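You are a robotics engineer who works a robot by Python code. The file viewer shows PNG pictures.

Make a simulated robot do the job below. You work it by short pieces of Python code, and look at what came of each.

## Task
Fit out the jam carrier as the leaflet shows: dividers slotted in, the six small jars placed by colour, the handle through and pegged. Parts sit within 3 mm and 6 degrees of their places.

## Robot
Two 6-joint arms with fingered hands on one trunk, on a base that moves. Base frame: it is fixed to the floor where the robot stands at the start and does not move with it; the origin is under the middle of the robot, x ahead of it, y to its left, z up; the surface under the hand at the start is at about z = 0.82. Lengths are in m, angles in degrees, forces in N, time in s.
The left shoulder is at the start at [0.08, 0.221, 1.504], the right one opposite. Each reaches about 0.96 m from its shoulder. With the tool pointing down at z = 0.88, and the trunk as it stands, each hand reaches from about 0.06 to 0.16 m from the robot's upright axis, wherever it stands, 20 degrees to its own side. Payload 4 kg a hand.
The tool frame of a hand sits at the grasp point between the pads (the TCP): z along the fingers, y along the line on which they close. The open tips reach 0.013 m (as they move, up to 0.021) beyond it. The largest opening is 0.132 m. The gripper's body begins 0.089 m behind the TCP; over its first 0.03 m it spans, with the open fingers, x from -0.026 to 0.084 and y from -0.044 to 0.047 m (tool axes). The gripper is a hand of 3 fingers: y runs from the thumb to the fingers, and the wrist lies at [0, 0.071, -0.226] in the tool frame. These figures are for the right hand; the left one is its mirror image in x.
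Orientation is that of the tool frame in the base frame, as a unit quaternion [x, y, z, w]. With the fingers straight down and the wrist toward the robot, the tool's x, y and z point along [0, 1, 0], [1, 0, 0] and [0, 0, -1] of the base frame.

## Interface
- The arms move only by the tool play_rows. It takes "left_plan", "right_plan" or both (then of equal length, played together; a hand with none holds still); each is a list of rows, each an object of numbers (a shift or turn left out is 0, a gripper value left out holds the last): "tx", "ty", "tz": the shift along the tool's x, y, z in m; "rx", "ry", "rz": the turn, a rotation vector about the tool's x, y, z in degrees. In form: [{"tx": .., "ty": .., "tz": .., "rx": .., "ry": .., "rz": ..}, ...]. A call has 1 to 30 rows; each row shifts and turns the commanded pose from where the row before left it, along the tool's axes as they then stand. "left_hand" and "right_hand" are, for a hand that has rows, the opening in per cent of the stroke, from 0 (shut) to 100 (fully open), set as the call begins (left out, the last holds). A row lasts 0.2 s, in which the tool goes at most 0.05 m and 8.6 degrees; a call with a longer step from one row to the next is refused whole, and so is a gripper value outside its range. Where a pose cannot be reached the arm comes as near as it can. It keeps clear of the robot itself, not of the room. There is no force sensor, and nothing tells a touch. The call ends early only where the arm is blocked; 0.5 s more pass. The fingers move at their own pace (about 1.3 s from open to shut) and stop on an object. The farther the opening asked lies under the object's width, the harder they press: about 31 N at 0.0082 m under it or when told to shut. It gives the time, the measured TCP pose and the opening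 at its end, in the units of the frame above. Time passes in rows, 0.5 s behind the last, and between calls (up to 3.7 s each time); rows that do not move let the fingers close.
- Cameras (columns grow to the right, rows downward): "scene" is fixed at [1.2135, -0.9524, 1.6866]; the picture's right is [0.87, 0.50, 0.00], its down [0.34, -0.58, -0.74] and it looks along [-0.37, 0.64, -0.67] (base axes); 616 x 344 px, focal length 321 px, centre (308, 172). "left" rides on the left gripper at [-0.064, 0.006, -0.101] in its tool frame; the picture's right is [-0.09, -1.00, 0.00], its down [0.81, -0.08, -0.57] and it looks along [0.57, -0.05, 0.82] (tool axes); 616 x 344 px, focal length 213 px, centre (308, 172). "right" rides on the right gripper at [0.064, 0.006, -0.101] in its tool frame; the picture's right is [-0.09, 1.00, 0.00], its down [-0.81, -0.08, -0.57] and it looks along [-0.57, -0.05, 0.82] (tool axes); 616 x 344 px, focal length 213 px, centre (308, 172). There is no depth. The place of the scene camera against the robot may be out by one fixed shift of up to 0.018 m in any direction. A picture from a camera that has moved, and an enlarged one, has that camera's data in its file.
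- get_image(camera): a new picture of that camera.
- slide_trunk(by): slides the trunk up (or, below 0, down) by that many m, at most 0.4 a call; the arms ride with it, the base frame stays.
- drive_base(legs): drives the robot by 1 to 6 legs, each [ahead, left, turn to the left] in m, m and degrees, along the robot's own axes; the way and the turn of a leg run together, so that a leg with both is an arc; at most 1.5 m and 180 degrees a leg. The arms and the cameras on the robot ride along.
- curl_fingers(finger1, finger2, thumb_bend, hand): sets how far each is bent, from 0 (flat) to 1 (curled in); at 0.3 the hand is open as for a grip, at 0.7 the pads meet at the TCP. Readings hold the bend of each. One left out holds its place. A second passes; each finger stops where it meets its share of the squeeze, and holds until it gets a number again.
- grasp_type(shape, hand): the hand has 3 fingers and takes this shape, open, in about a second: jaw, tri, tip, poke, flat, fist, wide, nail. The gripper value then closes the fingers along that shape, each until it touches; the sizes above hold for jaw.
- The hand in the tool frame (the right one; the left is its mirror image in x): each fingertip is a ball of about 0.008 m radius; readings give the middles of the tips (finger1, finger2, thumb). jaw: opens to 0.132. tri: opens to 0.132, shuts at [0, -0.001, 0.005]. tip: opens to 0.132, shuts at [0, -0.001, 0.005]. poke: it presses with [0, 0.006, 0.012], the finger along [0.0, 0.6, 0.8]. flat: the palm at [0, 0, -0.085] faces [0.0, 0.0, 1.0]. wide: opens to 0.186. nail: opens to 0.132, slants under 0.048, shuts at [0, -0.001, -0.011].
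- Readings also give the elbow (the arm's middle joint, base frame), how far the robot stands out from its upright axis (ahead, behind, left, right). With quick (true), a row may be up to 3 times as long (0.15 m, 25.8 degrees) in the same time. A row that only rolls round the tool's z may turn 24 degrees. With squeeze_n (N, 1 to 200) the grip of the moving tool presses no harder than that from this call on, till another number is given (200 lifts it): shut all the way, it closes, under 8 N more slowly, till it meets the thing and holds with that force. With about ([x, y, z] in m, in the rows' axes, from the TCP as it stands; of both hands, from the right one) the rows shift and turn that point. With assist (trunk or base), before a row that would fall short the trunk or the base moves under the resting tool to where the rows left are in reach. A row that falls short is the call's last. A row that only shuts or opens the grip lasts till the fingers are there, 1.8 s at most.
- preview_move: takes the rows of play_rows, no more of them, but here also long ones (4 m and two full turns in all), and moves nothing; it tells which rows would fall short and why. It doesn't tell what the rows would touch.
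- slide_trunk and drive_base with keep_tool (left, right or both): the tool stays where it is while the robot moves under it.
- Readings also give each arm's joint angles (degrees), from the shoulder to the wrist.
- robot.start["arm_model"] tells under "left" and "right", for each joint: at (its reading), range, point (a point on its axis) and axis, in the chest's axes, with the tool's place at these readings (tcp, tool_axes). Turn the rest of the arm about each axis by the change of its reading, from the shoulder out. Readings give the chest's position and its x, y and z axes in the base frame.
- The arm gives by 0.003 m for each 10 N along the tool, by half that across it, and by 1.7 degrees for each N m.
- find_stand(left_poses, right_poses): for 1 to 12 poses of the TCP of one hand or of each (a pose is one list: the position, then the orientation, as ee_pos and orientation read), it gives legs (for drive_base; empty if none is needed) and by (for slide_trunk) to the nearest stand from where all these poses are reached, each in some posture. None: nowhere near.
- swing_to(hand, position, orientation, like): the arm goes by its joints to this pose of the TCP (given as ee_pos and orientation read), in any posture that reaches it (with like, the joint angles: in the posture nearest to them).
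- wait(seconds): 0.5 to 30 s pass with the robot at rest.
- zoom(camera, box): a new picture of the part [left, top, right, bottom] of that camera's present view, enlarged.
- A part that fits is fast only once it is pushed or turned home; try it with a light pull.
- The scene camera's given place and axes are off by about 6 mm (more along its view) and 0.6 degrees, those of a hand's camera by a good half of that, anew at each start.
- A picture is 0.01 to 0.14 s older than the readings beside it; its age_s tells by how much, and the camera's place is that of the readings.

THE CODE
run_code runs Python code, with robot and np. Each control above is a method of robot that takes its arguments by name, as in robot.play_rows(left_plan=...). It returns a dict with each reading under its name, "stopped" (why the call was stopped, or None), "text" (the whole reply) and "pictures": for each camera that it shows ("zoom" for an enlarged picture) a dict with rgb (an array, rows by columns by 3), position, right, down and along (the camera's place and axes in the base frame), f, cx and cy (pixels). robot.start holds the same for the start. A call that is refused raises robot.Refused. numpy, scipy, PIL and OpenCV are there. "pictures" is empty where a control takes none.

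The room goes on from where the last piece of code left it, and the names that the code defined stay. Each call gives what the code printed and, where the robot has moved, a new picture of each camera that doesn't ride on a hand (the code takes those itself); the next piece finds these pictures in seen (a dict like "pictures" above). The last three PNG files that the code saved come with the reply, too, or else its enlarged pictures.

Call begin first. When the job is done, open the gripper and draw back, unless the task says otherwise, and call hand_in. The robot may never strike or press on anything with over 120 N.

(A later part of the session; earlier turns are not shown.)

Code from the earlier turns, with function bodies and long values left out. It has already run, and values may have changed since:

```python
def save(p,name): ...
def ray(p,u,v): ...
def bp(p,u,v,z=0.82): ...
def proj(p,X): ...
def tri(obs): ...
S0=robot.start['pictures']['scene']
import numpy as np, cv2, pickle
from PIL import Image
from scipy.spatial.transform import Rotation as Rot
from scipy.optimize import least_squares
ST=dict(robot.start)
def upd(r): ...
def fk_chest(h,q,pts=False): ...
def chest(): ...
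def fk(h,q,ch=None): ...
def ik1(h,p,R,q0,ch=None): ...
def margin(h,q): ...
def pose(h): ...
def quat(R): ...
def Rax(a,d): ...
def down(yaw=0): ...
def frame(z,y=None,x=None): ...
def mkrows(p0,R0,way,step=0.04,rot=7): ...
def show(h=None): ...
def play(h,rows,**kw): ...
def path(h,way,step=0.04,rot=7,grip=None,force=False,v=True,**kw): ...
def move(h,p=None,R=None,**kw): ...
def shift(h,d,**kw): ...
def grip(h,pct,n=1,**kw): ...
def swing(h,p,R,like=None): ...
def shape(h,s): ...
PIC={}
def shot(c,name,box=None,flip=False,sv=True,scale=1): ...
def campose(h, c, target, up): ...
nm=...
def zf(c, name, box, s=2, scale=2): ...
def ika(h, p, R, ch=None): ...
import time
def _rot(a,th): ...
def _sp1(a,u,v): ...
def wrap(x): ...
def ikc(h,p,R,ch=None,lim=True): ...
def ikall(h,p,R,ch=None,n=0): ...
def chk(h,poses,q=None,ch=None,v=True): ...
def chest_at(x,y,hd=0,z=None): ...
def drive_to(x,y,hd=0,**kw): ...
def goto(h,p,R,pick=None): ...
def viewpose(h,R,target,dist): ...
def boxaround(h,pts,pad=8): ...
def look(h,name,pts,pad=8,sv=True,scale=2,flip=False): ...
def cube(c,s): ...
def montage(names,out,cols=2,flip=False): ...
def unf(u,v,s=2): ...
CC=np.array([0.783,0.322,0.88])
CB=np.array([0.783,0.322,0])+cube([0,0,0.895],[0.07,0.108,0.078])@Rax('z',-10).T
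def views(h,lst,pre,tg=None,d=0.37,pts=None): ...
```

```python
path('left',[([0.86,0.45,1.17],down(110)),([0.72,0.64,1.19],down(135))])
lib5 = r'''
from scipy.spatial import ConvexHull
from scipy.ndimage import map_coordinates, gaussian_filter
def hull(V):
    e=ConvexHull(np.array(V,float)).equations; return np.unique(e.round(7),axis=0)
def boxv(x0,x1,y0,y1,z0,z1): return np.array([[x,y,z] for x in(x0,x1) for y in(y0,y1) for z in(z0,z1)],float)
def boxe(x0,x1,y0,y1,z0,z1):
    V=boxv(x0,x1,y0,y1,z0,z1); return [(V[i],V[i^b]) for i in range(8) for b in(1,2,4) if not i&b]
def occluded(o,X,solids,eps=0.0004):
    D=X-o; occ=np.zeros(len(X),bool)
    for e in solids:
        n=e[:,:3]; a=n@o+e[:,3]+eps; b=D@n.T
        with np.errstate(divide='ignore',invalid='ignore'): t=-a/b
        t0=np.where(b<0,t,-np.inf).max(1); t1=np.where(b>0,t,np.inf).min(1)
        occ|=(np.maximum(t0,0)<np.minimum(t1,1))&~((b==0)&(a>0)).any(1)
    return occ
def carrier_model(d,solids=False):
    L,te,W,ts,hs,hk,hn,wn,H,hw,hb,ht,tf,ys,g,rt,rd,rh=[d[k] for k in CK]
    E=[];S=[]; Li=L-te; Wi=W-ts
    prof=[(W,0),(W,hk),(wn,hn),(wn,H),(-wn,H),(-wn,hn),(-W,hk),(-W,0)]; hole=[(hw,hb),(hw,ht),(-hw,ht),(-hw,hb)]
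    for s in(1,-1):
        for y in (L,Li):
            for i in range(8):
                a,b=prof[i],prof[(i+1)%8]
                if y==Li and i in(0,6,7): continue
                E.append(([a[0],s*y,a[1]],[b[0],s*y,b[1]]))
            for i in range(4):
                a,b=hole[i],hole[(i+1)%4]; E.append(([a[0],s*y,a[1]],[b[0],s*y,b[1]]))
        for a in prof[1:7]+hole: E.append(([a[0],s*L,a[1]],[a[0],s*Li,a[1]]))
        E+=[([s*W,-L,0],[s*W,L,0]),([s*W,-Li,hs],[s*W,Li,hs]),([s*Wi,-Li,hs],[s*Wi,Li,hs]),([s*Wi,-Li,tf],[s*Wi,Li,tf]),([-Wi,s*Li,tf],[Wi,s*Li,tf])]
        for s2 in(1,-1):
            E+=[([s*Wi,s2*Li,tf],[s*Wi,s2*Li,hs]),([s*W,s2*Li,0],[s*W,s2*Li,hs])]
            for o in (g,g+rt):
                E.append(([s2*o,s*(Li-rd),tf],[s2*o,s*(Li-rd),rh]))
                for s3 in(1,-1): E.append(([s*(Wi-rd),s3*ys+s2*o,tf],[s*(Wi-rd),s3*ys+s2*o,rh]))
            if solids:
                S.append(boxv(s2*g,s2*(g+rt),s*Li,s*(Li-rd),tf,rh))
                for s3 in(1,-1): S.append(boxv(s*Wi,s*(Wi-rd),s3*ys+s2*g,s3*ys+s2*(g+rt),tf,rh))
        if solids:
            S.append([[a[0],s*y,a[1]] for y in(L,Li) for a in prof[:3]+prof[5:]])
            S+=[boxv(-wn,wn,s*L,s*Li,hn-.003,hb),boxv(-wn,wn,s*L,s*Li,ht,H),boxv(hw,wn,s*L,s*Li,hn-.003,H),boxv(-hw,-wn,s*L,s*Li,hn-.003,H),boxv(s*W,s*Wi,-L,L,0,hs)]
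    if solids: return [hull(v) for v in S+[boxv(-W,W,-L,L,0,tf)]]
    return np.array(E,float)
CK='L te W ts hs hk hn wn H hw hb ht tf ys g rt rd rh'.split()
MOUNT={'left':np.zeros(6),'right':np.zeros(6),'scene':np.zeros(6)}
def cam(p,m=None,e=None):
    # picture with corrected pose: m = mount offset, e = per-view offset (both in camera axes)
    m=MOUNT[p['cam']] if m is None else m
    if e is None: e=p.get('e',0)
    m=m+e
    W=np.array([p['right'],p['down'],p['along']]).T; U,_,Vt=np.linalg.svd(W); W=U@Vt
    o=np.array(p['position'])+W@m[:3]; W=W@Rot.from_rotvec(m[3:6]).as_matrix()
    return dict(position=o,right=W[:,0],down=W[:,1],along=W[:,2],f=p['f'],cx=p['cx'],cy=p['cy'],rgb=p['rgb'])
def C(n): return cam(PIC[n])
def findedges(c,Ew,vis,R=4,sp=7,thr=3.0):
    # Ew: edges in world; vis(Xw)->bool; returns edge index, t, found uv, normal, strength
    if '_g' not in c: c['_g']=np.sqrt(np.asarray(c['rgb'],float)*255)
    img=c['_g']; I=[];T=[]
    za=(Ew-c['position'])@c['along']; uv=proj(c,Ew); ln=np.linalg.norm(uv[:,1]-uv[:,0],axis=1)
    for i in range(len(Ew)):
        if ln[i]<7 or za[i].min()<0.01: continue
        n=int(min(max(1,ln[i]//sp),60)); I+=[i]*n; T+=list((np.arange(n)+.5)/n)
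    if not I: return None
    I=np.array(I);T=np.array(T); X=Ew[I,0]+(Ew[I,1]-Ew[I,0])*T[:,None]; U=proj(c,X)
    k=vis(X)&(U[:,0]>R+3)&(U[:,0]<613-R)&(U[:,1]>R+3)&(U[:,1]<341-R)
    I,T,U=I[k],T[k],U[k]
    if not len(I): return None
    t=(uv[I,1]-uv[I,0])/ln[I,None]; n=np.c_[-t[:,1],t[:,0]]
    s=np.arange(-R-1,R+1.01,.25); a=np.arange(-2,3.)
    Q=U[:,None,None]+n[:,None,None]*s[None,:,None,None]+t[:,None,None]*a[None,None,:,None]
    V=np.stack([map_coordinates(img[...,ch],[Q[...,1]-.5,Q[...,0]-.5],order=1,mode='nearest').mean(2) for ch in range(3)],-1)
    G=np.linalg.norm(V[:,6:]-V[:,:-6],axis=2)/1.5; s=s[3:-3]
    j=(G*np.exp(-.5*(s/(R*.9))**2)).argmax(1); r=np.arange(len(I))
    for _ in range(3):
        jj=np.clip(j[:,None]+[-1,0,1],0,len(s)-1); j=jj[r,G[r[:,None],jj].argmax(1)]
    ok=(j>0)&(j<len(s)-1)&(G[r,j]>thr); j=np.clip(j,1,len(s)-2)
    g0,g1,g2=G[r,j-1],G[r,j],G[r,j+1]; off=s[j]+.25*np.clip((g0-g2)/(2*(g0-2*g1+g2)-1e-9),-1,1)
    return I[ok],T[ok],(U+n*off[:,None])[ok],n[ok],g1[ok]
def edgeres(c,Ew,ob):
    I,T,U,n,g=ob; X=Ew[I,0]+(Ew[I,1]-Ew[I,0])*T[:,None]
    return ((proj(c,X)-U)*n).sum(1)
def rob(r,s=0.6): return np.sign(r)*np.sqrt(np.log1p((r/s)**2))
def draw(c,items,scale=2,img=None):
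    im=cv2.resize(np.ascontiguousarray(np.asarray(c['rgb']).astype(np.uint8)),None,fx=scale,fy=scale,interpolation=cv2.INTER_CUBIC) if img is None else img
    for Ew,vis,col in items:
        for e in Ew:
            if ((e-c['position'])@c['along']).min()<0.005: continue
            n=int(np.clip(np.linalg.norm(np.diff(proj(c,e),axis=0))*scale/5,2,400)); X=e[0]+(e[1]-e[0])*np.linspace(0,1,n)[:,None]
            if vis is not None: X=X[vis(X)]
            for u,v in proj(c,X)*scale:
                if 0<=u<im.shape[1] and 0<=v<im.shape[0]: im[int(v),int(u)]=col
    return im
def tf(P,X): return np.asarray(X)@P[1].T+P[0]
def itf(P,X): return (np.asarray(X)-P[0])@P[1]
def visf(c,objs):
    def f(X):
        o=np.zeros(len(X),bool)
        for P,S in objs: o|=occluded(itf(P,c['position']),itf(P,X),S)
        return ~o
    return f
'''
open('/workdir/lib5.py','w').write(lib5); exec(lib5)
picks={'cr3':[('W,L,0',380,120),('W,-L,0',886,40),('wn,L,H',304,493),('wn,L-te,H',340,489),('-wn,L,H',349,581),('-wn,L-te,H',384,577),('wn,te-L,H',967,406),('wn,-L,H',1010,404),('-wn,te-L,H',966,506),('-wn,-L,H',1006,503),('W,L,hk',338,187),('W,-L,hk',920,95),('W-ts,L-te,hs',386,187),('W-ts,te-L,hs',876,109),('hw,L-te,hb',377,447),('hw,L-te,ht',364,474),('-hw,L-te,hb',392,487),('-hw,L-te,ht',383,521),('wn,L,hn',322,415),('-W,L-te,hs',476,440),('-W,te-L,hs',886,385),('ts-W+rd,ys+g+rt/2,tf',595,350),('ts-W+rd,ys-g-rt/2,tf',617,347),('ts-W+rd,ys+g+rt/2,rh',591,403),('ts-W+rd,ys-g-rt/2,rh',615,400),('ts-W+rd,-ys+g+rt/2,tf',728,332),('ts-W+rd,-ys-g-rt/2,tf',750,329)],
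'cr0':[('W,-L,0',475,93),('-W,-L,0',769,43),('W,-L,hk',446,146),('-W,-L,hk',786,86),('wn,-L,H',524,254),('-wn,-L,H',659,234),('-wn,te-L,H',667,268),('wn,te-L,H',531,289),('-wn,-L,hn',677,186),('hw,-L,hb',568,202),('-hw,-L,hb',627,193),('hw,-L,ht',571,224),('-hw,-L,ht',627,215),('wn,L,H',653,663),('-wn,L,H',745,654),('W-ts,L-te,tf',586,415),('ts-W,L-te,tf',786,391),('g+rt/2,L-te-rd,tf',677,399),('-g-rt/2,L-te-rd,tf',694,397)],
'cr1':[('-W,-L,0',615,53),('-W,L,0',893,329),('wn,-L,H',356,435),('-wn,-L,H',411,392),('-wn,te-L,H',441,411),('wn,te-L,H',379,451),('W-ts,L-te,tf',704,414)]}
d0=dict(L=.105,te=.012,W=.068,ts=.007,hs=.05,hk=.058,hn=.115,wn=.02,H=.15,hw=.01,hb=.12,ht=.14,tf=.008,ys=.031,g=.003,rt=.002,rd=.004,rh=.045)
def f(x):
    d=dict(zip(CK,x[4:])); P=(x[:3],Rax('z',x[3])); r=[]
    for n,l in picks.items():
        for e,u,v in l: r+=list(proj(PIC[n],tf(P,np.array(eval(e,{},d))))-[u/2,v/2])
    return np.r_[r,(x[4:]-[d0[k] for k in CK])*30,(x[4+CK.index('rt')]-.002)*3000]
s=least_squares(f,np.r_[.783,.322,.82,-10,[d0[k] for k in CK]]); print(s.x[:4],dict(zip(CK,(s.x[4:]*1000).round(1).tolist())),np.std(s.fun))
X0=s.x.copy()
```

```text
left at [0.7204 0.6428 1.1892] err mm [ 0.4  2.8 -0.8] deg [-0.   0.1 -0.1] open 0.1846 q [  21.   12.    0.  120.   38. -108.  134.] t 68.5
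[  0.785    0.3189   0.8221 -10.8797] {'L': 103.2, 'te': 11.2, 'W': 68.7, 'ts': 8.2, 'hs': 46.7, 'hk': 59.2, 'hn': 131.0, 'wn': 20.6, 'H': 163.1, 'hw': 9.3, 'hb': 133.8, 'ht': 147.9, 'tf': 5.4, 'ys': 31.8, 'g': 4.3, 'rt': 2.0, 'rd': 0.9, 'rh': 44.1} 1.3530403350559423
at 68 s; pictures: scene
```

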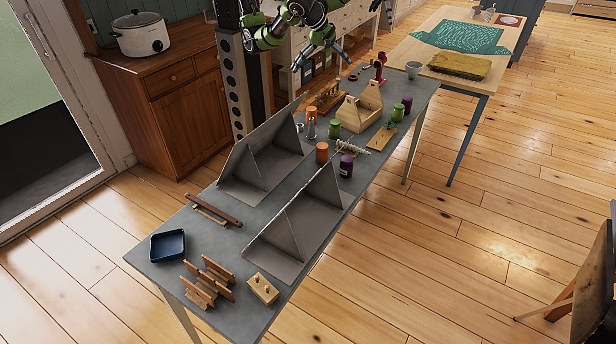

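```python
names=['cr0','cr1','cr2','cr3','cr4','cl0','cl1','cl2','cl3','cl4','z7']
nd=len(CK); SP,SA=0.0005,np.radians(0.1)
def unpack(x):
    P=(x[:3],Rax('z',x[3])); d=dict(zip(CK,x[4:4+nd])); k=4+nd
    M={'right':x[k:k+6],'left':x[k+6:k+12]}; E=x[k+12:].reshape(-1,6); return P,d,M,E
x=np.r_[X0,np.zeros(12+6*len(names))]; x[4+CK.index('rd')]=.004; x[4+CK.index('g')]=.0033
xs=np.r_[[.001]*3,.1,[.001]*nd,np.tile([.001]*3+[.002]*3,2+len(names))]
# first the mount of the right camera from the picks
def f0(y):
    xx=x.copy(); xx[:4+nd+6]=y; P,d,M,E=unpack(xx); r=[]
    for n,l in picks.items():
        c=cam(PIC[n],M['right'])
        for e,u,v in l: r+=list(proj(c,tf(P,np.array(eval(e,{},d))))-[u/2,v/2])
    return np.r_[r,M['right']/np.r_[[.003]*3,[.006]*3],(y[4:4+nd]-x[4:4+nd])*50,(d['rt']-.002)*3000,(d['rd']-.004)*2000]
s=least_squares(f0,x[:4+nd+6],x_scale=xs[:4+nd+6]); x[:4+nd+6]=s.x; print(np.std(s.fun),s.x[-6:])
def ba(x,Rs,names):
  for R_ in Rs:
    P,d,M,E=unpack(x); Ew=tf(P,carrier_model(d)); S=carrier_model(d,True); obs=[]
    for n,e in zip(names,E):
        c=cam(PIC[n],M[PIC[n]['cam']],e); obs.append(findedges(c,Ew,visf(c,[(P,S)]),R=R_))
    xr=x.copy()
    def f(x):
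        P,d,M,E=unpack(x); Ew=tf(P,carrier_model(d)); r=[]
        for n,e,ob in zip(names,E,obs): r.append(rob(edgeres(cam(PIC[n],M[PIC[n]['cam']],e),Ew,ob),max(.5,R_/4))*.5)
        return np.r_[np.concatenate(r),np.r_[M['right'],M['left']]/np.tile([.003]*3+[.006]*3,2),(E/np.r_[[SP]*3,[SA]*3]).ravel(),(x[4:4+nd]-xr[4:4+nd])*300]
    s=least_squares(f,x,x_scale=xs,max_nfev=15); x=s.x
    P,d,M,E=unpack(x); Ew=tf(P,carrier_model(d))
    print(R_,[(len(ob[0]),round(float(np.median(np.abs(edgeres(cam(PIC[n],M[PIC[n]['cam']],e),Ew,ob)))),2)) for n,e,ob in zip(names,E,obs)])
  return x,s
t0=time.time()
x,s=ba(x,[8,6,4,3,2,2],names)
P,d,M,E=unpack(x); print(time.time()-t0,x[:4],{k:round(v*1000,1) for k,v in d.items()}); print(M); print(E*1000)
Ew=tf(P,carrier_model(d)); S=carrier_model(d,True)
for n in ('cr4','cl2'):
    c=cam(PIC[n],M[PIC[n]['cam']],E[names.index(n)]); Image.fromarray(draw(c,[(Ew,visf(c,[(P,S)]),(0,0,255))])).save('o_'+n+'.png')
```

```text
1.1421184706744008 [-0.0005 -0.0001 -0.0003  0.0031 -0.0026  0.0008]
8 [(363, 0.55), (372, 0.46), (350, 0.35), (461, 0.31), (398, 0.35), (329, 0.57), (386, 0.49), (348, 0.33), (374, 0.26), (496, 0.34), (525, 0.41)]
6 [(366, 0.39), (366, 0.35), (343, 0.23), (459, 0.25), (410, 0.24), (340, 0.31), (422, 0.35), (355, 0.23), (398, 0.16), (530, 0.25), (562, 0.25)]
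4 [(367, 0.26), (366, 0.26), (347, 0.21), (464, 0.21), (408, 0.21), (350, 0.18), (405, 0.24), (353, 0.17), (400, 0.17), (518, 0.2), (559, 0.24)]
3 [(360, 0.22), (373, 0.2), (346, 0.18), (464, 0.2), (410, 0.18), (348, 0.15), (421, 0.21), (346, 0.14), (396, 0.16), (518, 0.18), (559, 0.2)]
2 [(349, 0.19), (374, 0.17), (335, 0.16), (464, 0.18), (403, 0.17), (342, 0.14), (424, 0.19), (346, 0.13), (394, 0.12), (516, 0.16), (557, 0.17)]
2 [(347, 0.19), (373, 0.17), (336, 0.17), (461, 0.18), (403, 0.17), (339, 0.14), (424, 0.19), (345, 0.13), (396, 0.12), (516, 0.15), (556, 0.17)]
35.39935040473938 [  0.7864   0.3206   0.8219 -10.3428] {'L': np.float64(104.2), 'te': np.float64(12.0), 'W': np.float64(68.6), 'ts': np.float64(7.9), 'hs': np.float64(49.2), 'hk': np.float64(59.4), 'hn': np.float64(145.1), 'wn': np.float64(20.2), 'H': np.float64(164.6), 'hw': np.float64(9.7), 'hb': np.float64(134.7), 'ht': np.float64(150.0), 'tf': np.float64(7.4), 'ys': np.float64(31.5), 'g': np.float64(3.0), 'rt': np.float64(-0.0), 'rd': np.float64(5.0), 'rh': np.float64(47.5)}
{'right': array([-0.0014,  0.0013, -0.0018,  0.0013, -0.001 , -0.0024]), 'left': array([-0.002 ,  0.0003,  0.0056, -0.0051,  0.0009,  0.0029])}
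[[ 0.406   0.4135 -0.4645 -0.9977  0.5733  0.684 ]
 [ 0.2038  0.2794 -0.5733 -0.8714  0.8847 -0.0054]
 [-0.3128 -0.1711  0.1276  0.039  -0.6865  0.5362]
 [-0.7122 -0.4039  0.9697  0.8345 -0.6659 -0.1155]
 [ 0.3766 -0.0811 -0.1103  1.1016 -0.1901 -1.3035]
 [-0.4861  0.0497  0.1749 -0.5691 -0.5753 -0.3383]
 [-0.4345  0.0171  0.5371 -0.2959 -0.9192 -0.7123]
 [ 0.1349 -0.1535  0.1467  0.6992  0.9301 -0.1589]
 [ 0.874   0.099   0.2645  0.166   1.6336  0.4152]
 [-0.5873 -0.0793 -0.5961  0.1751 -0.7325  0.1981]
 [ 0.4442  0.0763 -0.3702 -0.61   -0.2631  0.8395]]
at 68 s; pictures: o_cr4.png, o_cl2.png
```

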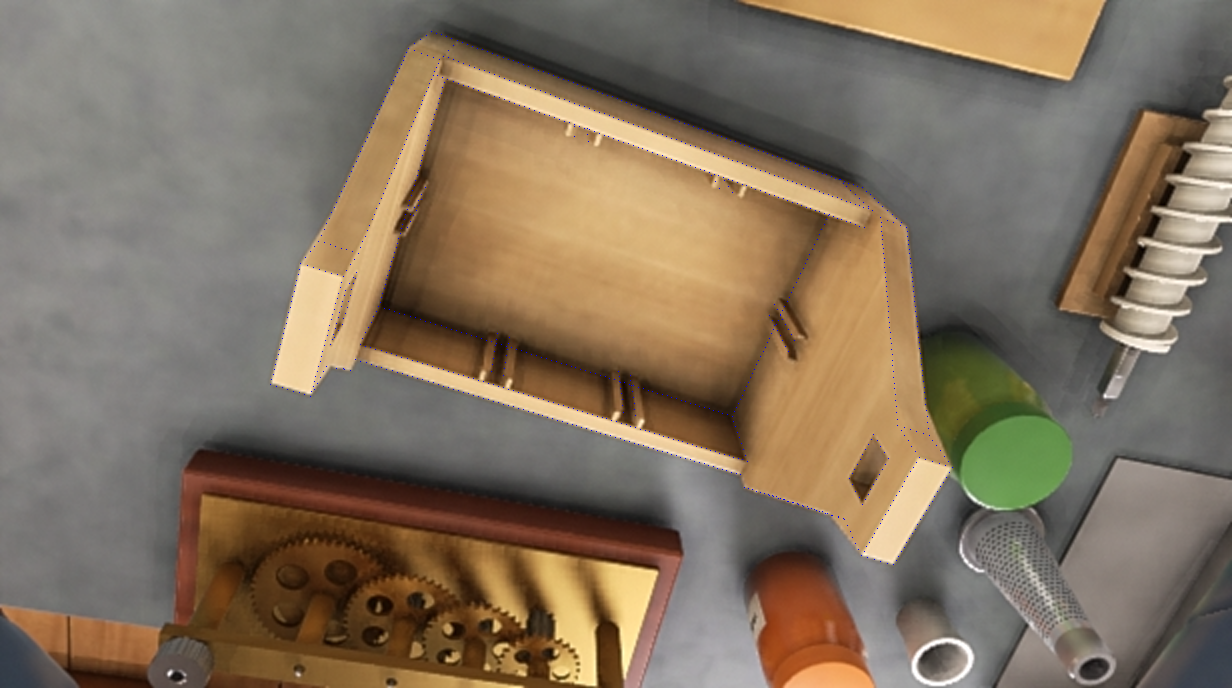

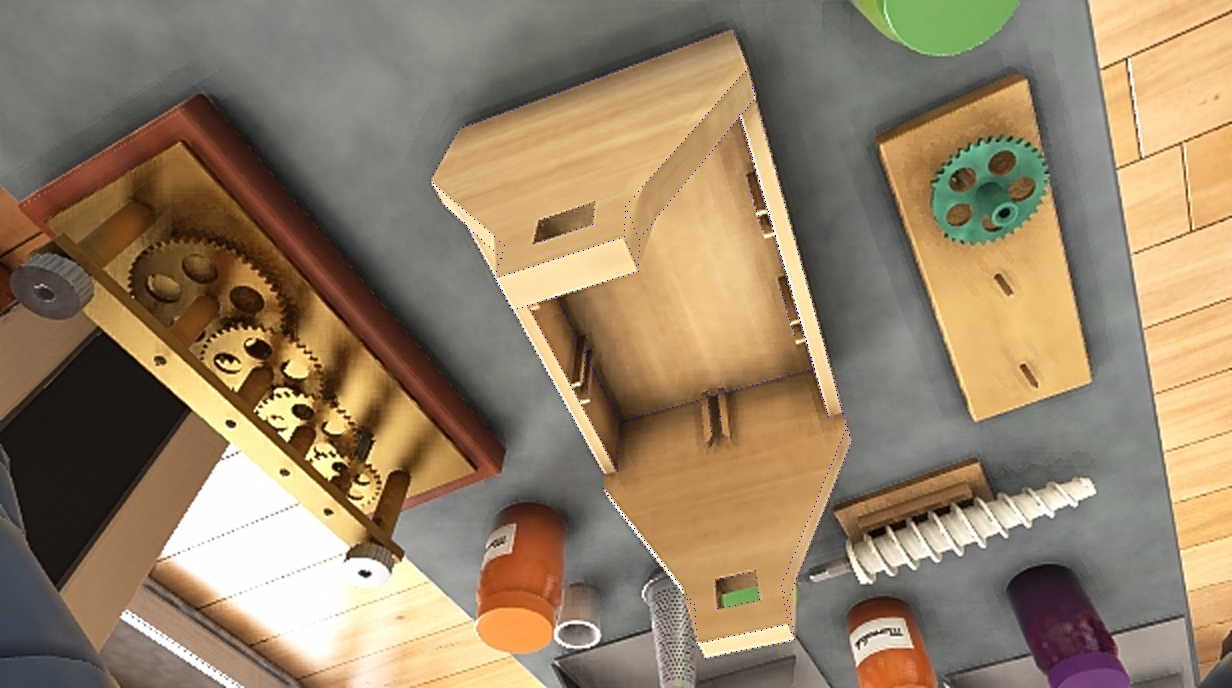

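```python
src=open('/workdir/lib5.py').read()
src=src.replace("rt,rd,rh=[d[k] for k in CK]","rt,rd,rh,wk=[d[k] for k in CK]").replace("(wn,hn),(wn,H),(-wn,H),(-wn,hn)","(wk,hn),(wn,H),(-wn,H),(-wk,hn)").replace("rt rd rh'.split()","rt rd rh wk'.split()")
open('/workdir/lib5.py','w').write(src); exec(src)
x=np.r_[x[:4+nd],0.026,x[4+nd:]]; nd=len(CK); x[4+CK.index('hn')]=.131; x[4+CK.index('rt')]=.0025
xs=np.r_[[.001]*3,.1,[.001]*nd,np.tile([.001]*3+[.002]*3,2+len(names))]
x,s=ba(x,[3,2,2,2],names)
P,d,M,E=unpack(x); print(x[:4],{k:round(float(v)*1000,1) for k,v in d.items()}); print(M); print(E*1000)
cov=np.linalg.inv(s.jac.T@s.jac); sd=np.sqrt(np.diag(cov)); print('sd pose',sd[:4],'mount',sd[4+nd:4+nd+12]*1000,'dims',sd[4:4+nd]*1000)
Ew=tf(P,carrier_model(d)); S=carrier_model(d,True)
for n in ('cr3','cl4'):
    c=cam(PIC[n],M[PIC[n]['cam']],E[names.index(n)]); Image.fromarray(draw(c,[(Ew,visf(c,[(P,S)]),(0,0,255))])).save('o_'+n+'.png')
```

```text
3 [(358, 0.19), (372, 0.18), (342, 0.16), (456, 0.19), (408, 0.19), (345, 0.14), (426, 0.2), (357, 0.14), (394, 0.15), (511, 0.16), (541, 0.17)]
2 [(366, 0.19), (378, 0.16), (345, 0.17), (466, 0.18), (411, 0.16), (354, 0.13), (430, 0.19), (363, 0.13), (404, 0.12), (524, 0.15), (556, 0.16)]
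2 [(365, 0.18), (374, 0.15), (347, 0.17), (462, 0.17), (411, 0.17), (355, 0.14), (429, 0.18), (364, 0.13), (403, 0.12), (523, 0.15), (555, 0.16)]
2 [(366, 0.18), (373, 0.15), (347, 0.17), (462, 0.17), (411, 0.17), (355, 0.14), (429, 0.18), (365, 0.13), (403, 0.12), (523, 0.15), (555, 0.16)]
[  0.7865   0.3206   0.8219 -10.3539] {'L': 104.2, 'te': 12.0, 'W': 68.6, 'ts': 7.9, 'hs': 49.2, 'hk': 59.6, 'hn': 135.1, 'wn': 20.0, 'H': 164.6, 'hw': 9.7, 'hb': 134.7, 'ht': 150.1, 'tf': 7.5, 'ys': 31.5, 'g': 3.0, 'rt': 0.0, 'rd': 5.0, 'rh': 47.5, 'wk': 25.8}
{'right': array([-0.0013,  0.0014, -0.0019,  0.0014, -0.0014, -0.0024]), 'left': array([-0.002 ,  0.0004,  0.0056, -0.0051,  0.001 ,  0.0032])}
[[ 0.5366  0.3818 -0.4546 -1.1343  0.1659  0.3541]
 [ 0.2181  0.2844 -0.5696 -1.0426  0.7841 -0.0412]
 [-0.3983 -0.1591  0.151   0.1197 -0.5878  0.7236]
 [-0.7448 -0.4183  0.9335  0.8974 -0.5216  0.0068]
 [ 0.3531 -0.0514 -0.1133  1.2744  0.0428 -1.2489]
 [-0.5602  0.0322  0.215  -0.7201 -0.375  -0.207 ]
 [-0.4962  0.0366  0.5548 -0.3685 -0.8384 -0.4768]
 [ 0.1924 -0.1623  0.1355  0.6837  0.9207 -0.1793]
 [ 0.9111  0.1111  0.234   0.3269  1.6317  0.3833]
 [-0.5734 -0.1051 -0.6304  0.341  -0.7964  0.0455]
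 [ 0.4715  0.0979 -0.3533 -0.6911 -0.4606  0.7016]]
sd pose [0.0003 0.0002 0.0016 0.1565] mount [0.6764 0.9217 1.5    1.0332 1.8007 2.3323 0.6366 0.8866 1.5362 0.937  1.7147 2.3181] dims [0.4372 0.0667 0.2897 0.0623 0.2711 0.3951 0.7195 0.1155 0.7128 0.1304 0.6119 0.6787 0.2253 0.1499 0.0887 0.124  0.0777 3.3333 0.2207]
at 68 s; pictures: o_cr3.png, o_cl4.png
```

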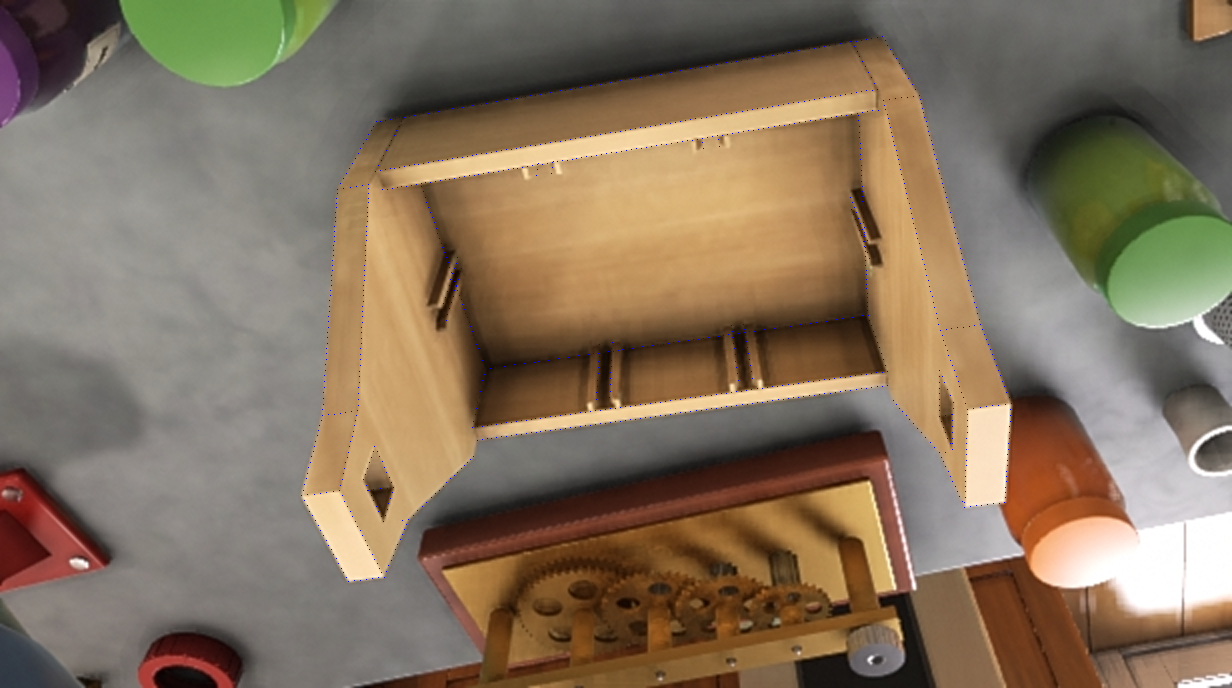

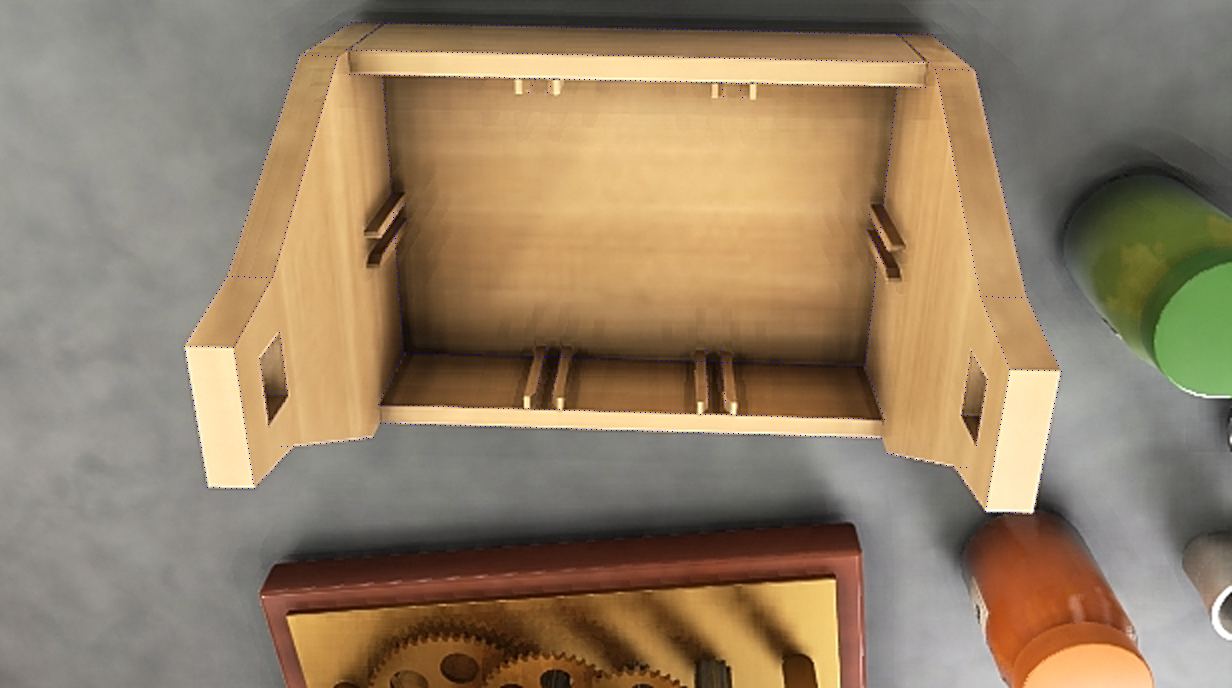

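```python
MOUNT.update(M); CD=dict(d); CD['rt']=0.003; CP=(P[0].copy(),P[1].copy()); XBA=x.copy()
CE=carrier_model(CD); CS=carrier_model(CD,True)
for n,e in zip(names,E): PIC[n]['e']=e
def obs_opts(h,c,t,ch=None,top=4):
    a=np.array(t,float)-c; a/=np.linalg.norm(a); u0=np.array([0,0,-1.]) if abs(a[2])<.98 else np.array([1.,0,0]); out=[]
    for roll in range(-180,180,15):
        p,R=campose(h,c,t,Rax(a,roll)@u0)
        for q in ikc(h,p,R,ch): out.append((round(float(margin(h,q))),roll,p,R,q))
    return out
for o in obs_opts('left',np.array([0.72,0.52,1.15]),[0.72,0.2,1.13]):
    if o[0]>8: print(o[0],o[1],o[2],np.round(o[4]))
show()
```

```text
11 -60 [0.7154 0.4008 1.1397] [   3.   18.    0.   86. -141.  104.   47.]
11 -60 [0.7154 0.4008 1.1397] [   3.   18.    0.   86.   39. -104. -133.]
19 -45 [0.7163 0.4009 1.1386] [   4.   13.    0.   95. -141.   96.   40.]
19 -45 [0.7163 0.4009 1.1386] [   4.   13.    0.   95.   39.  -96. -140.]
24 -30 [0.7174 0.4009 1.1378] [   4.    8.    0.  103. -140.   87.   31.]
23 -30 [0.7174 0.4009 1.1378] [   4.    8.    0.  103.   40.  -87. -149.]
27 -15 [0.7188 0.401  1.1373] [   4.    2.    0.  108. -137.   76.   21.]
13 -15 [0.7188 0.401  1.1373] [   4.    2.    0.  108.   43.  -76. -159.]
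33 0 [0.7202 0.401  1.1372] [   5.   -3.    0.  112. -131.   65.    7.]
34 15 [0.7216 0.401  1.1374] [   5.   -8.    0.  113. -120.   55.  -11.]
35 30 [0.7228 0.4009 1.138 ] [   6.  -12.    0.  112. -104.   49.  -35.]
27 30 [0.7228 0.4009 1.138 ] [  6. -12.   0. 112.  76. -49. 145.]
39 45 [0.7239 0.4009 1.1389] [  7. -14.   0. 108. -83.  49. -63.]
39 45 [0.7239 0.4009 1.1389] [  7. -14.   0. 108.  97. -49. 117.]
45 60 [0.7247 0.4008 1.14  ] [  7. -14.   0. 102. -66.  56. -87.]
45 60 [0.7247 0.4008 1.14  ] [  7. -14.   0. 102. 114. -56.  93.]
47 75 [0.7252 0.4007 1.1413] [   8.  -12.    0.   94.  -55.   68. -107.]
39 75 [0.7252 0.4007 1.1413] [  8. -12.   0.  94. 125. -68.  73.]
34 90 [0.7254 0.4006 1.1427] [   8.   -8.    0.   85.  -49.   81. -123.]
33 90 [0.7254 0.4006 1.1427] [  8.  -8.   0.  85. 131. -81.  57.]
20 105 [0.7252 0.4005 1.1441] [   8.   -3.    0.   75.  -47.   95. -137.]
20 105 [0.7252 0.4005 1.1441] [  8.  -3.   0.  75. 133. -95.  43.]
left p [0.7204 0.6428 1.1892] z [-0.002 -0.001 -1.   ] y [-0.706  0.708  0.001] open 0.1846 q [  21.   12.    0.  120.   38. -108.  134.]
right p [0.7367 0.0011 1.1914] z [-0.002  0.001 -1.   ] y [-0.709 -0.705  0.001] open 0.1845 q [  22.   15.    0.  116.   39. -108.  133.]
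at 68 s; pictures: none, as the robot has not moved
```

```python
shape('right','jaw')
move('right',[0.74,0.15,1.15],down(200))
pr,Rr=pose('right'); ax=Rr[:,0]
o=[o for o in obs_opts('left',pr-ax*0.33+[0,0,0.02],pr+[0,0,0.03]) if o[1]==60 and o[4][5]<0][0]; print(o[0],o[2],np.round(o[4]))
goto('left',o[2],o[3],pick=lambda s:s[5]<0)
def toolpts(h,pts): p,R=pose(h); return np.array(pts)@R.T+p
nm=[]
for sh,pct in (('jaw',45),('jaw',15),('jaw',0),('tri',10),('tip',10),('nail',15)):
    if ST['right_shape']!=sh: shape('right',sh)
    grip('right',pct); n='f_%s%d'%(sh,pct); look('left',n,toolpts('right',boxv(0,0,-.05,.05,-.1,.015)),sv=False,pad=2); nm.append(n); PIC[n]['other']=pose('right'); PIC[n]['tips']=ST['right_fingertips']
def rectify(c,P,ax,rng,res=0.0004,off=0):
    # view of the plane through frame P spanned by axes ax=(right,down); rng=(a0,a1,b0,b1)
    a=np.arange(rng[0],rng[1],res); b=np.arange(rng[2],rng[3],res); A,B=np.meshgrid(a,b)
    X=P[0]+off+A[...,None]*(P[1]@np.array(ax[0],float))+B[...,None]*(P[1]@np.array(ax[1],float)); U=proj(c,X)-.5
    return cv2.remap(np.ascontiguousarray(np.asarray(c['rgb']).astype(np.uint8)),U[...,0].astype(np.float32),U[...,1].astype(np.float32),cv2.INTER_CUBIC)
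def grid(im,rng,res,st=0.01,col=(255,255,0)):
    im=im.copy()
    for a in np.arange(np.ceil(rng[0]/st-1e-6)*st,rng[1],st):
        for b in np.arange(np.ceil(rng[2]/st-1e-6)*st,rng[3],st):
            u,v=int(round((a-rng[0])/res)),int(round((b-rng[2])/res)); z=abs(a)<1e-6 or abs(b)<1e-6
            cv2.drawMarker(im,(u,v),(255,0,0) if z else col,cv2.MARKER_CROSS,5,1)
    return im
rg=(-.06,.06,-.11,.03)
montage([grid(rectify(C(n),PIC[n]['other'],([0,1,0],[0,0,1]),rg,.0003),rg,.0003) for n in nm],'m',cols=3)
```

```text
right at [0.7395 0.1515 1.1493] err mm [-0.5  1.5 -0.7] deg [-0.1 -0.1  0.2] open 0.1316 q [ -2.   6.   0. 120.  12. -87. 166.] t 70.7
Traceback (most recent call last):
  File "code25", line 5, in <module>
    o=[o for o in obs_opts('left',pr-ax*0.33+[0,0,0.02],pr+[0,0,0.03]) if o[1]==60 and o[4][5]<0][0]; print(o[0],o[2],np.round(o[4]))
      ~~~~~~~~~~~~~~~~~~~~~~~~~~~~~~~~~~~~~~~~~~~~~~~~~~~~~~~~~~~~~~~~~~~~~~~~~~~~~~~~~~~~~~~~~~~^^^
IndexError: list index out of range
at 71 s; pictures: scene
```

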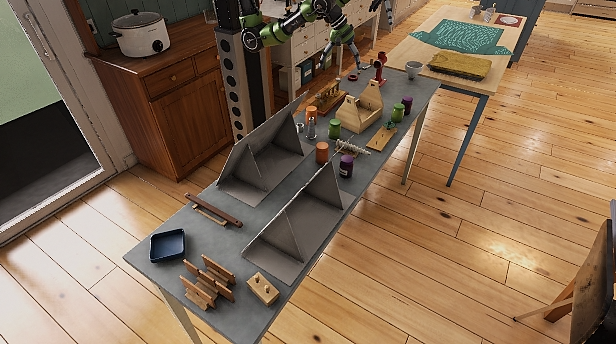

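```python
pr,Rr=pose('right'); ax=Rr[:,0]; print(pr-ax*0.33)
for o in obs_opts('left',pr-ax*0.33+[0,0,0.02],pr+[0,0,0.03]):
    if o[0]>5: print(o[0],o[1],o[2],np.round(o[4]))
```

```text
[0.6255 0.4612 1.1488]
8 -90 [0.6618 0.3471 1.1724] [   2.    5.    0.   96. -127.  107.   84.]
8 -90 [0.6618 0.3471 1.1724] [   2.    5.    0.   96.   53. -107.  -96.]
14 -75 [0.662  0.3472 1.171 ] [   2.    3.    0.  104. -133.  101.   77.]
14 -75 [0.662  0.3472 1.171 ] [   2.    3.    0.  104.   47. -101. -103.]
22 -60 [0.6625 0.3473 1.1697] [   0.   -1.    0.  112. -140.   93.   70.]
22 -60 [0.6625 0.3473 1.1697] [   0.   -1.    0.  112.   40.  -93. -110.]
19 -45 [0.6634 0.3476 1.1687] [  -2.   -5.    0.  118. -145.   84.   63.]
29 -45 [0.6634 0.3476 1.1687] [  -2.   -5.    0.  118.   35.  -84. -117.]
13 -30 [0.6645 0.348  1.1678] [  -4.  -10.    0.  124. -151.   73.   56.]
23 -30 [0.6645 0.348  1.1678] [  -4.  -10.    0.  124.   29.  -73. -124.]
9 -15 [0.6657 0.3484 1.1673] [  -7.  -15.    0.  128. -155.   59.   50.]
19 -15 [0.6657 0.3484 1.1673] [  -7.  -15.    0.  128.   25.  -59. -130.]
18 0 [0.667  0.3489 1.1672] [ -11.  -20.    0.  129.   20.  -43. -137.]
19 15 [0.6683 0.3494 1.1674] [ -15.  -25.    0.  128.   17.  -26. -144.]
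20 30 [0.6695 0.3499 1.168 ] [ -19.  -28.    0.  126.   15.   -8. -152.]
24 45 [0.6705 0.3503 1.1689] [ -22.  -29.    0.  121.    1.   10. -148.]
17 60 [0.6713 0.3506 1.17  ] [ -23.  -29.    0.  115.   -3.   27. -155.]
12 75 [0.6718 0.3508 1.1713] [ -22.  -27.    0.  107.   -9.   43. -160.]
8 90 [0.6719 0.3509 1.1727] [ -20.  -24.    0.  100.  -16.   58. -164.]
8 105 [0.6716 0.3508 1.1741] [-16. -20.   0.  92. 156. -73.  10.]
16 120 [0.6711 0.3507 1.1754] [-12. -15.   0.  84. 148. -86.   3.]
17 135 [0.6702 0.3504 1.1765] [ -9.  -9.   0.  77. 139. -98.  -5.]
7 150 [0.6692 0.35   1.1773] [ -5.  -4.   0.  71. -50. 108. 164.]
7 150 [0.6692 0.35   1.1773] [  -5.   -4.    0.   71.  130. -108.  -16.]
at 71 s; pictures: none, as the robot has not moved
```

```python
o=[o for o in obs_opts('left',pr-ax*0.33+[0,0,0.02],pr+[0,0,0.03]) if o[1]==-45 and o[4][5]<0][0]
goto('left',o[2],o[3],pick=lambda s:s[5]<0)
lib6=r'''
def toolpts(h,pts): p,R=pose(h); return np.array(pts)@R.T+p
def rectify(c,P,ax,rng,res=0.0004,off=0):
    a=np.arange(rng[0],rng[1],res); b=np.arange(rng[2],rng[3],res); A,B=np.meshgrid(a,b)
    X=P[0]+off+A[...,None]*(P[1]@np.array(ax[0],float))+B[...,None]*(P[1]@np.array(ax[1],float)); U=proj(c,X)-.5
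    return cv2.remap(np.ascontiguousarray(np.asarray(c['rgb']).astype(np.uint8)),U[...,0].astype(np.float32),U[...,1].astype(np.float32),cv2.INTER_CUBIC)
def grid(im,rng,res,st=0.01,col=(255,255,0)):
    im=im.copy()
    for a in np.arange(np.ceil(rng[0]/st-1e-6)*st,rng[1],st):
        for b in np.arange(np.ceil(rng[2]/st-1e-6)*st,rng[3],st):
            u,v=int(round((a-rng[0])/res)),int(round((b-rng[2])/res)); z=abs(a)<1e-6 or abs(b)<1e-6
            cv2.drawMarker(im,(u,v),(255,0,0) if z else col,cv2.MARKER_CROSS,5,1)
    return im
'''
open('/workdir/lib6.py','w').write(lib6); exec(lib6)
nm=[]
for sh,pct in (('jaw',45),('jaw',15),('jaw',0),('tri',10),('tip',10),('nail',15)):
    if ST['right_shape']!=sh: shape('right',sh)
    grip('right',pct); n='f_%s%d'%(sh,pct); look('left',n,toolpts('right',boxv(0,0,-.05,.05,-.1,.015)),sv=False,pad=2); nm.append(n); PIC[n]['other']=pose('right'); PIC[n]['tips']=ST['right_fingertips']
rg=(-.06,.06,-.11,.03)
montage([grid(rectify(C(n),PIC[n]['other'],([0,1,0],[0,0,1]),rg,.0003),rg,.0003) for n in nm],'m',cols=3)
```

```text
to [  -2.   -5.    0.  118.   35.  -84. -117.] via [[0.803, 0.622, 1.195], [0.838, 0.517, 1.232], [0.772, 0.396, 1.234]]
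None
left p [0.663  0.3472 1.1671] z [-0.096 -0.92  -0.381] y [-0.734 -0.193  0.651] open 0.1846 q [  -2.   -5.    0.  119.   35.  -85. -117.]
right open 0.0588 bend [0.52, 0.52, 0.52] tips [[0.0124, 0.0367, 0.0055], [-0.012, 0.0367, 0.0047], [0.0003, -0.0379, 0.0039]] None
right open 0.0202 bend [0.65, 0.65, 0.64] tips [[0.0117, 0.0175, 0.0056], [-0.0111, 0.0155, 0.0054], [0.0, -0.0179, 0.0031]] None
right open 0.0 bend [0.73, 0.73, 0.75] tips [[0.0126, 0.0022, 0.0029], [-0.0123, -0.0006, 0.0035], [-0.0008, 0.0008, -0.0003]] None
right open 0.0139 bend [0.7, 0.7, 0.67] tips [[0.0127, 0.0105, 0.0031], [-0.0114, 0.0098, 0.0036], [-0.0004, -0.0098, 0.0016]] None
right open 0.0116 bend [0.67, 0.67, 0.67] tips [[0.0123, 0.0138, 0.0053], [-0.0129, 0.0131, 0.0058], [0.0006, -0.0144, 0.0042]] None
right open 0.0191 bend [0.7, 0.7, 0.49] tips [[0.0122, 0.0179, -0.0104], [-0.0118, 0.0182, -0.0102], [-0.0003, -0.0186, -0.012]] None
at 91 s; pictures: scene, m.png
```

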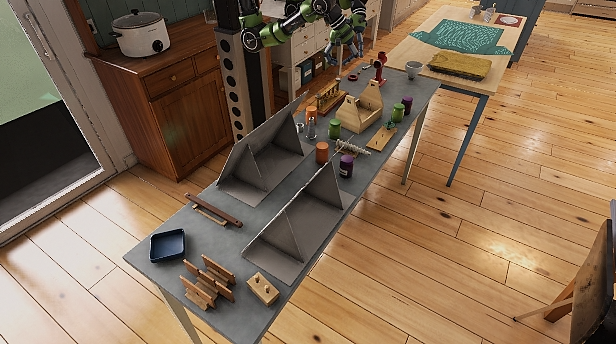

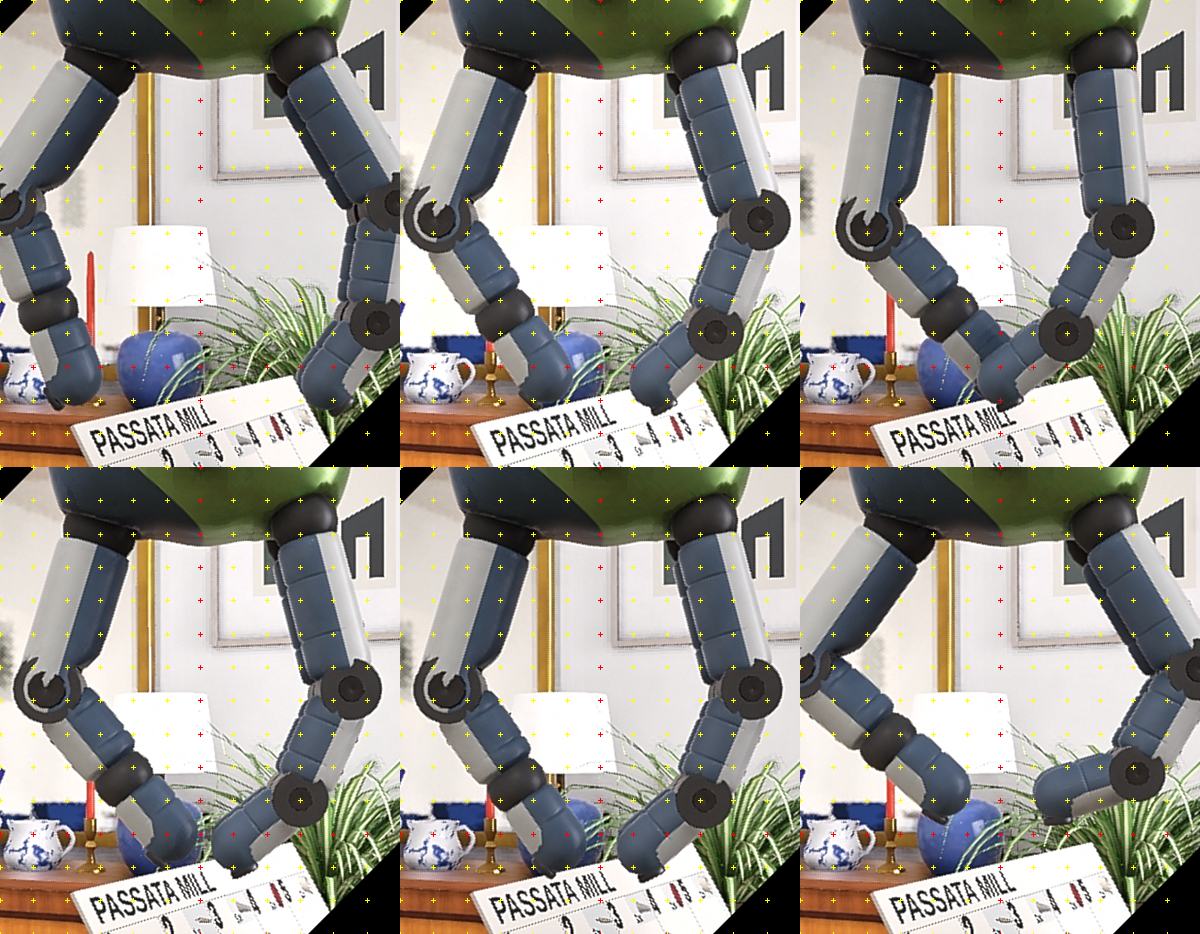

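```python
shape('right','wide')
move('left',[0.68,0.60,1.2],down(-140))
goto('right',[0.70,0.0,1.19],down(125),pick=lambda s:s[5]<0)
drive_to(0.20,-0.30); show()
```

```text
left at [0.6797 0.6008 1.2014] err mm [-0.3  0.8  1.4] deg [-0.2 -0.1 -0.1] open 0.1846 q [   1.    4.    0.  133.  -24. -103. -154.] t 95.1
to [   8.    8.    0.  124.  -29. -102. -147.] via [[0.803, 0.022, 1.213], [0.859, 0.033, 1.273], [0.82, 0.069, 1.23]]
None
right p [0.7008 0.0009 1.1899] z [ 0.001  0.003 -1.   ] y [-0.571  0.821  0.001] open 0.1851 q [   8.    8.    0.  126.  -28. -102. -147.]
base [0.2026, -0.295, -0.4] None t 105.6
left p [ 0.6662 -0.0305  1.2004] z [ 0.002 -0.001 -1.   ] y [-0.768 -0.641 -0.001] open 0.1846 q [   1.    4.    0.  133.  -25. -103. -153.]
right p [ 0.6843 -0.6314  1.1902] z [ 0.002  0.001 -1.   ] y [-0.567  0.824 -0.001] open 0.1851 q [   8.    8.    0.  126.  -28. -102. -147.]
at 106 s; pictures: scene
```

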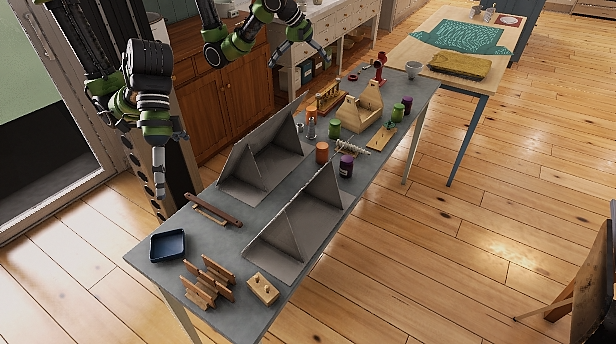

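```python
RC=bp(S0,208,282,0.86); print(RC)
RB=cube(RC,[0.10,0.06,0.035])
views('right',[(0,down(140)),(1,down(110)),(2,down(80))],'rk',tg=RC,d=0.31,pts=RB)
for n in ('rk0','rk1','rk2'):
    if n in PIC: Image.fromarray(draw(C(n),[])).save(n+'.png')
```

```text
[ 0.7433 -0.6953  0.86  ]
right at [ 0.6611 -0.7752  1.0101] err mm [-1.1  0.3 -2.5] deg [-0.   0.1 -0.3] open 0.1851 q [  33.    1.    0.  102.   -5.  -63. -172.] t 107.4
right at [ 0.6344 -0.7245  1.0134] err mm [ 1.4 -0.3  0.8] deg [ 0.1 -0.1  0.3] open 0.1851 q [  23.   -4.    0.  108.  -29.  -75. -133.] t 109.5
right at [ 0.6322 -0.6667  1.0153] err mm [-1.1 -1.5  2.7] deg [ 0.1 -0.  -0.1] open 0.1851 q [  12.   -2.    0.  105.  -40.  -99. -100.] t 111.4
at 112 s; pictures: scene, rk0.png, rk1.png, rk2.png
```

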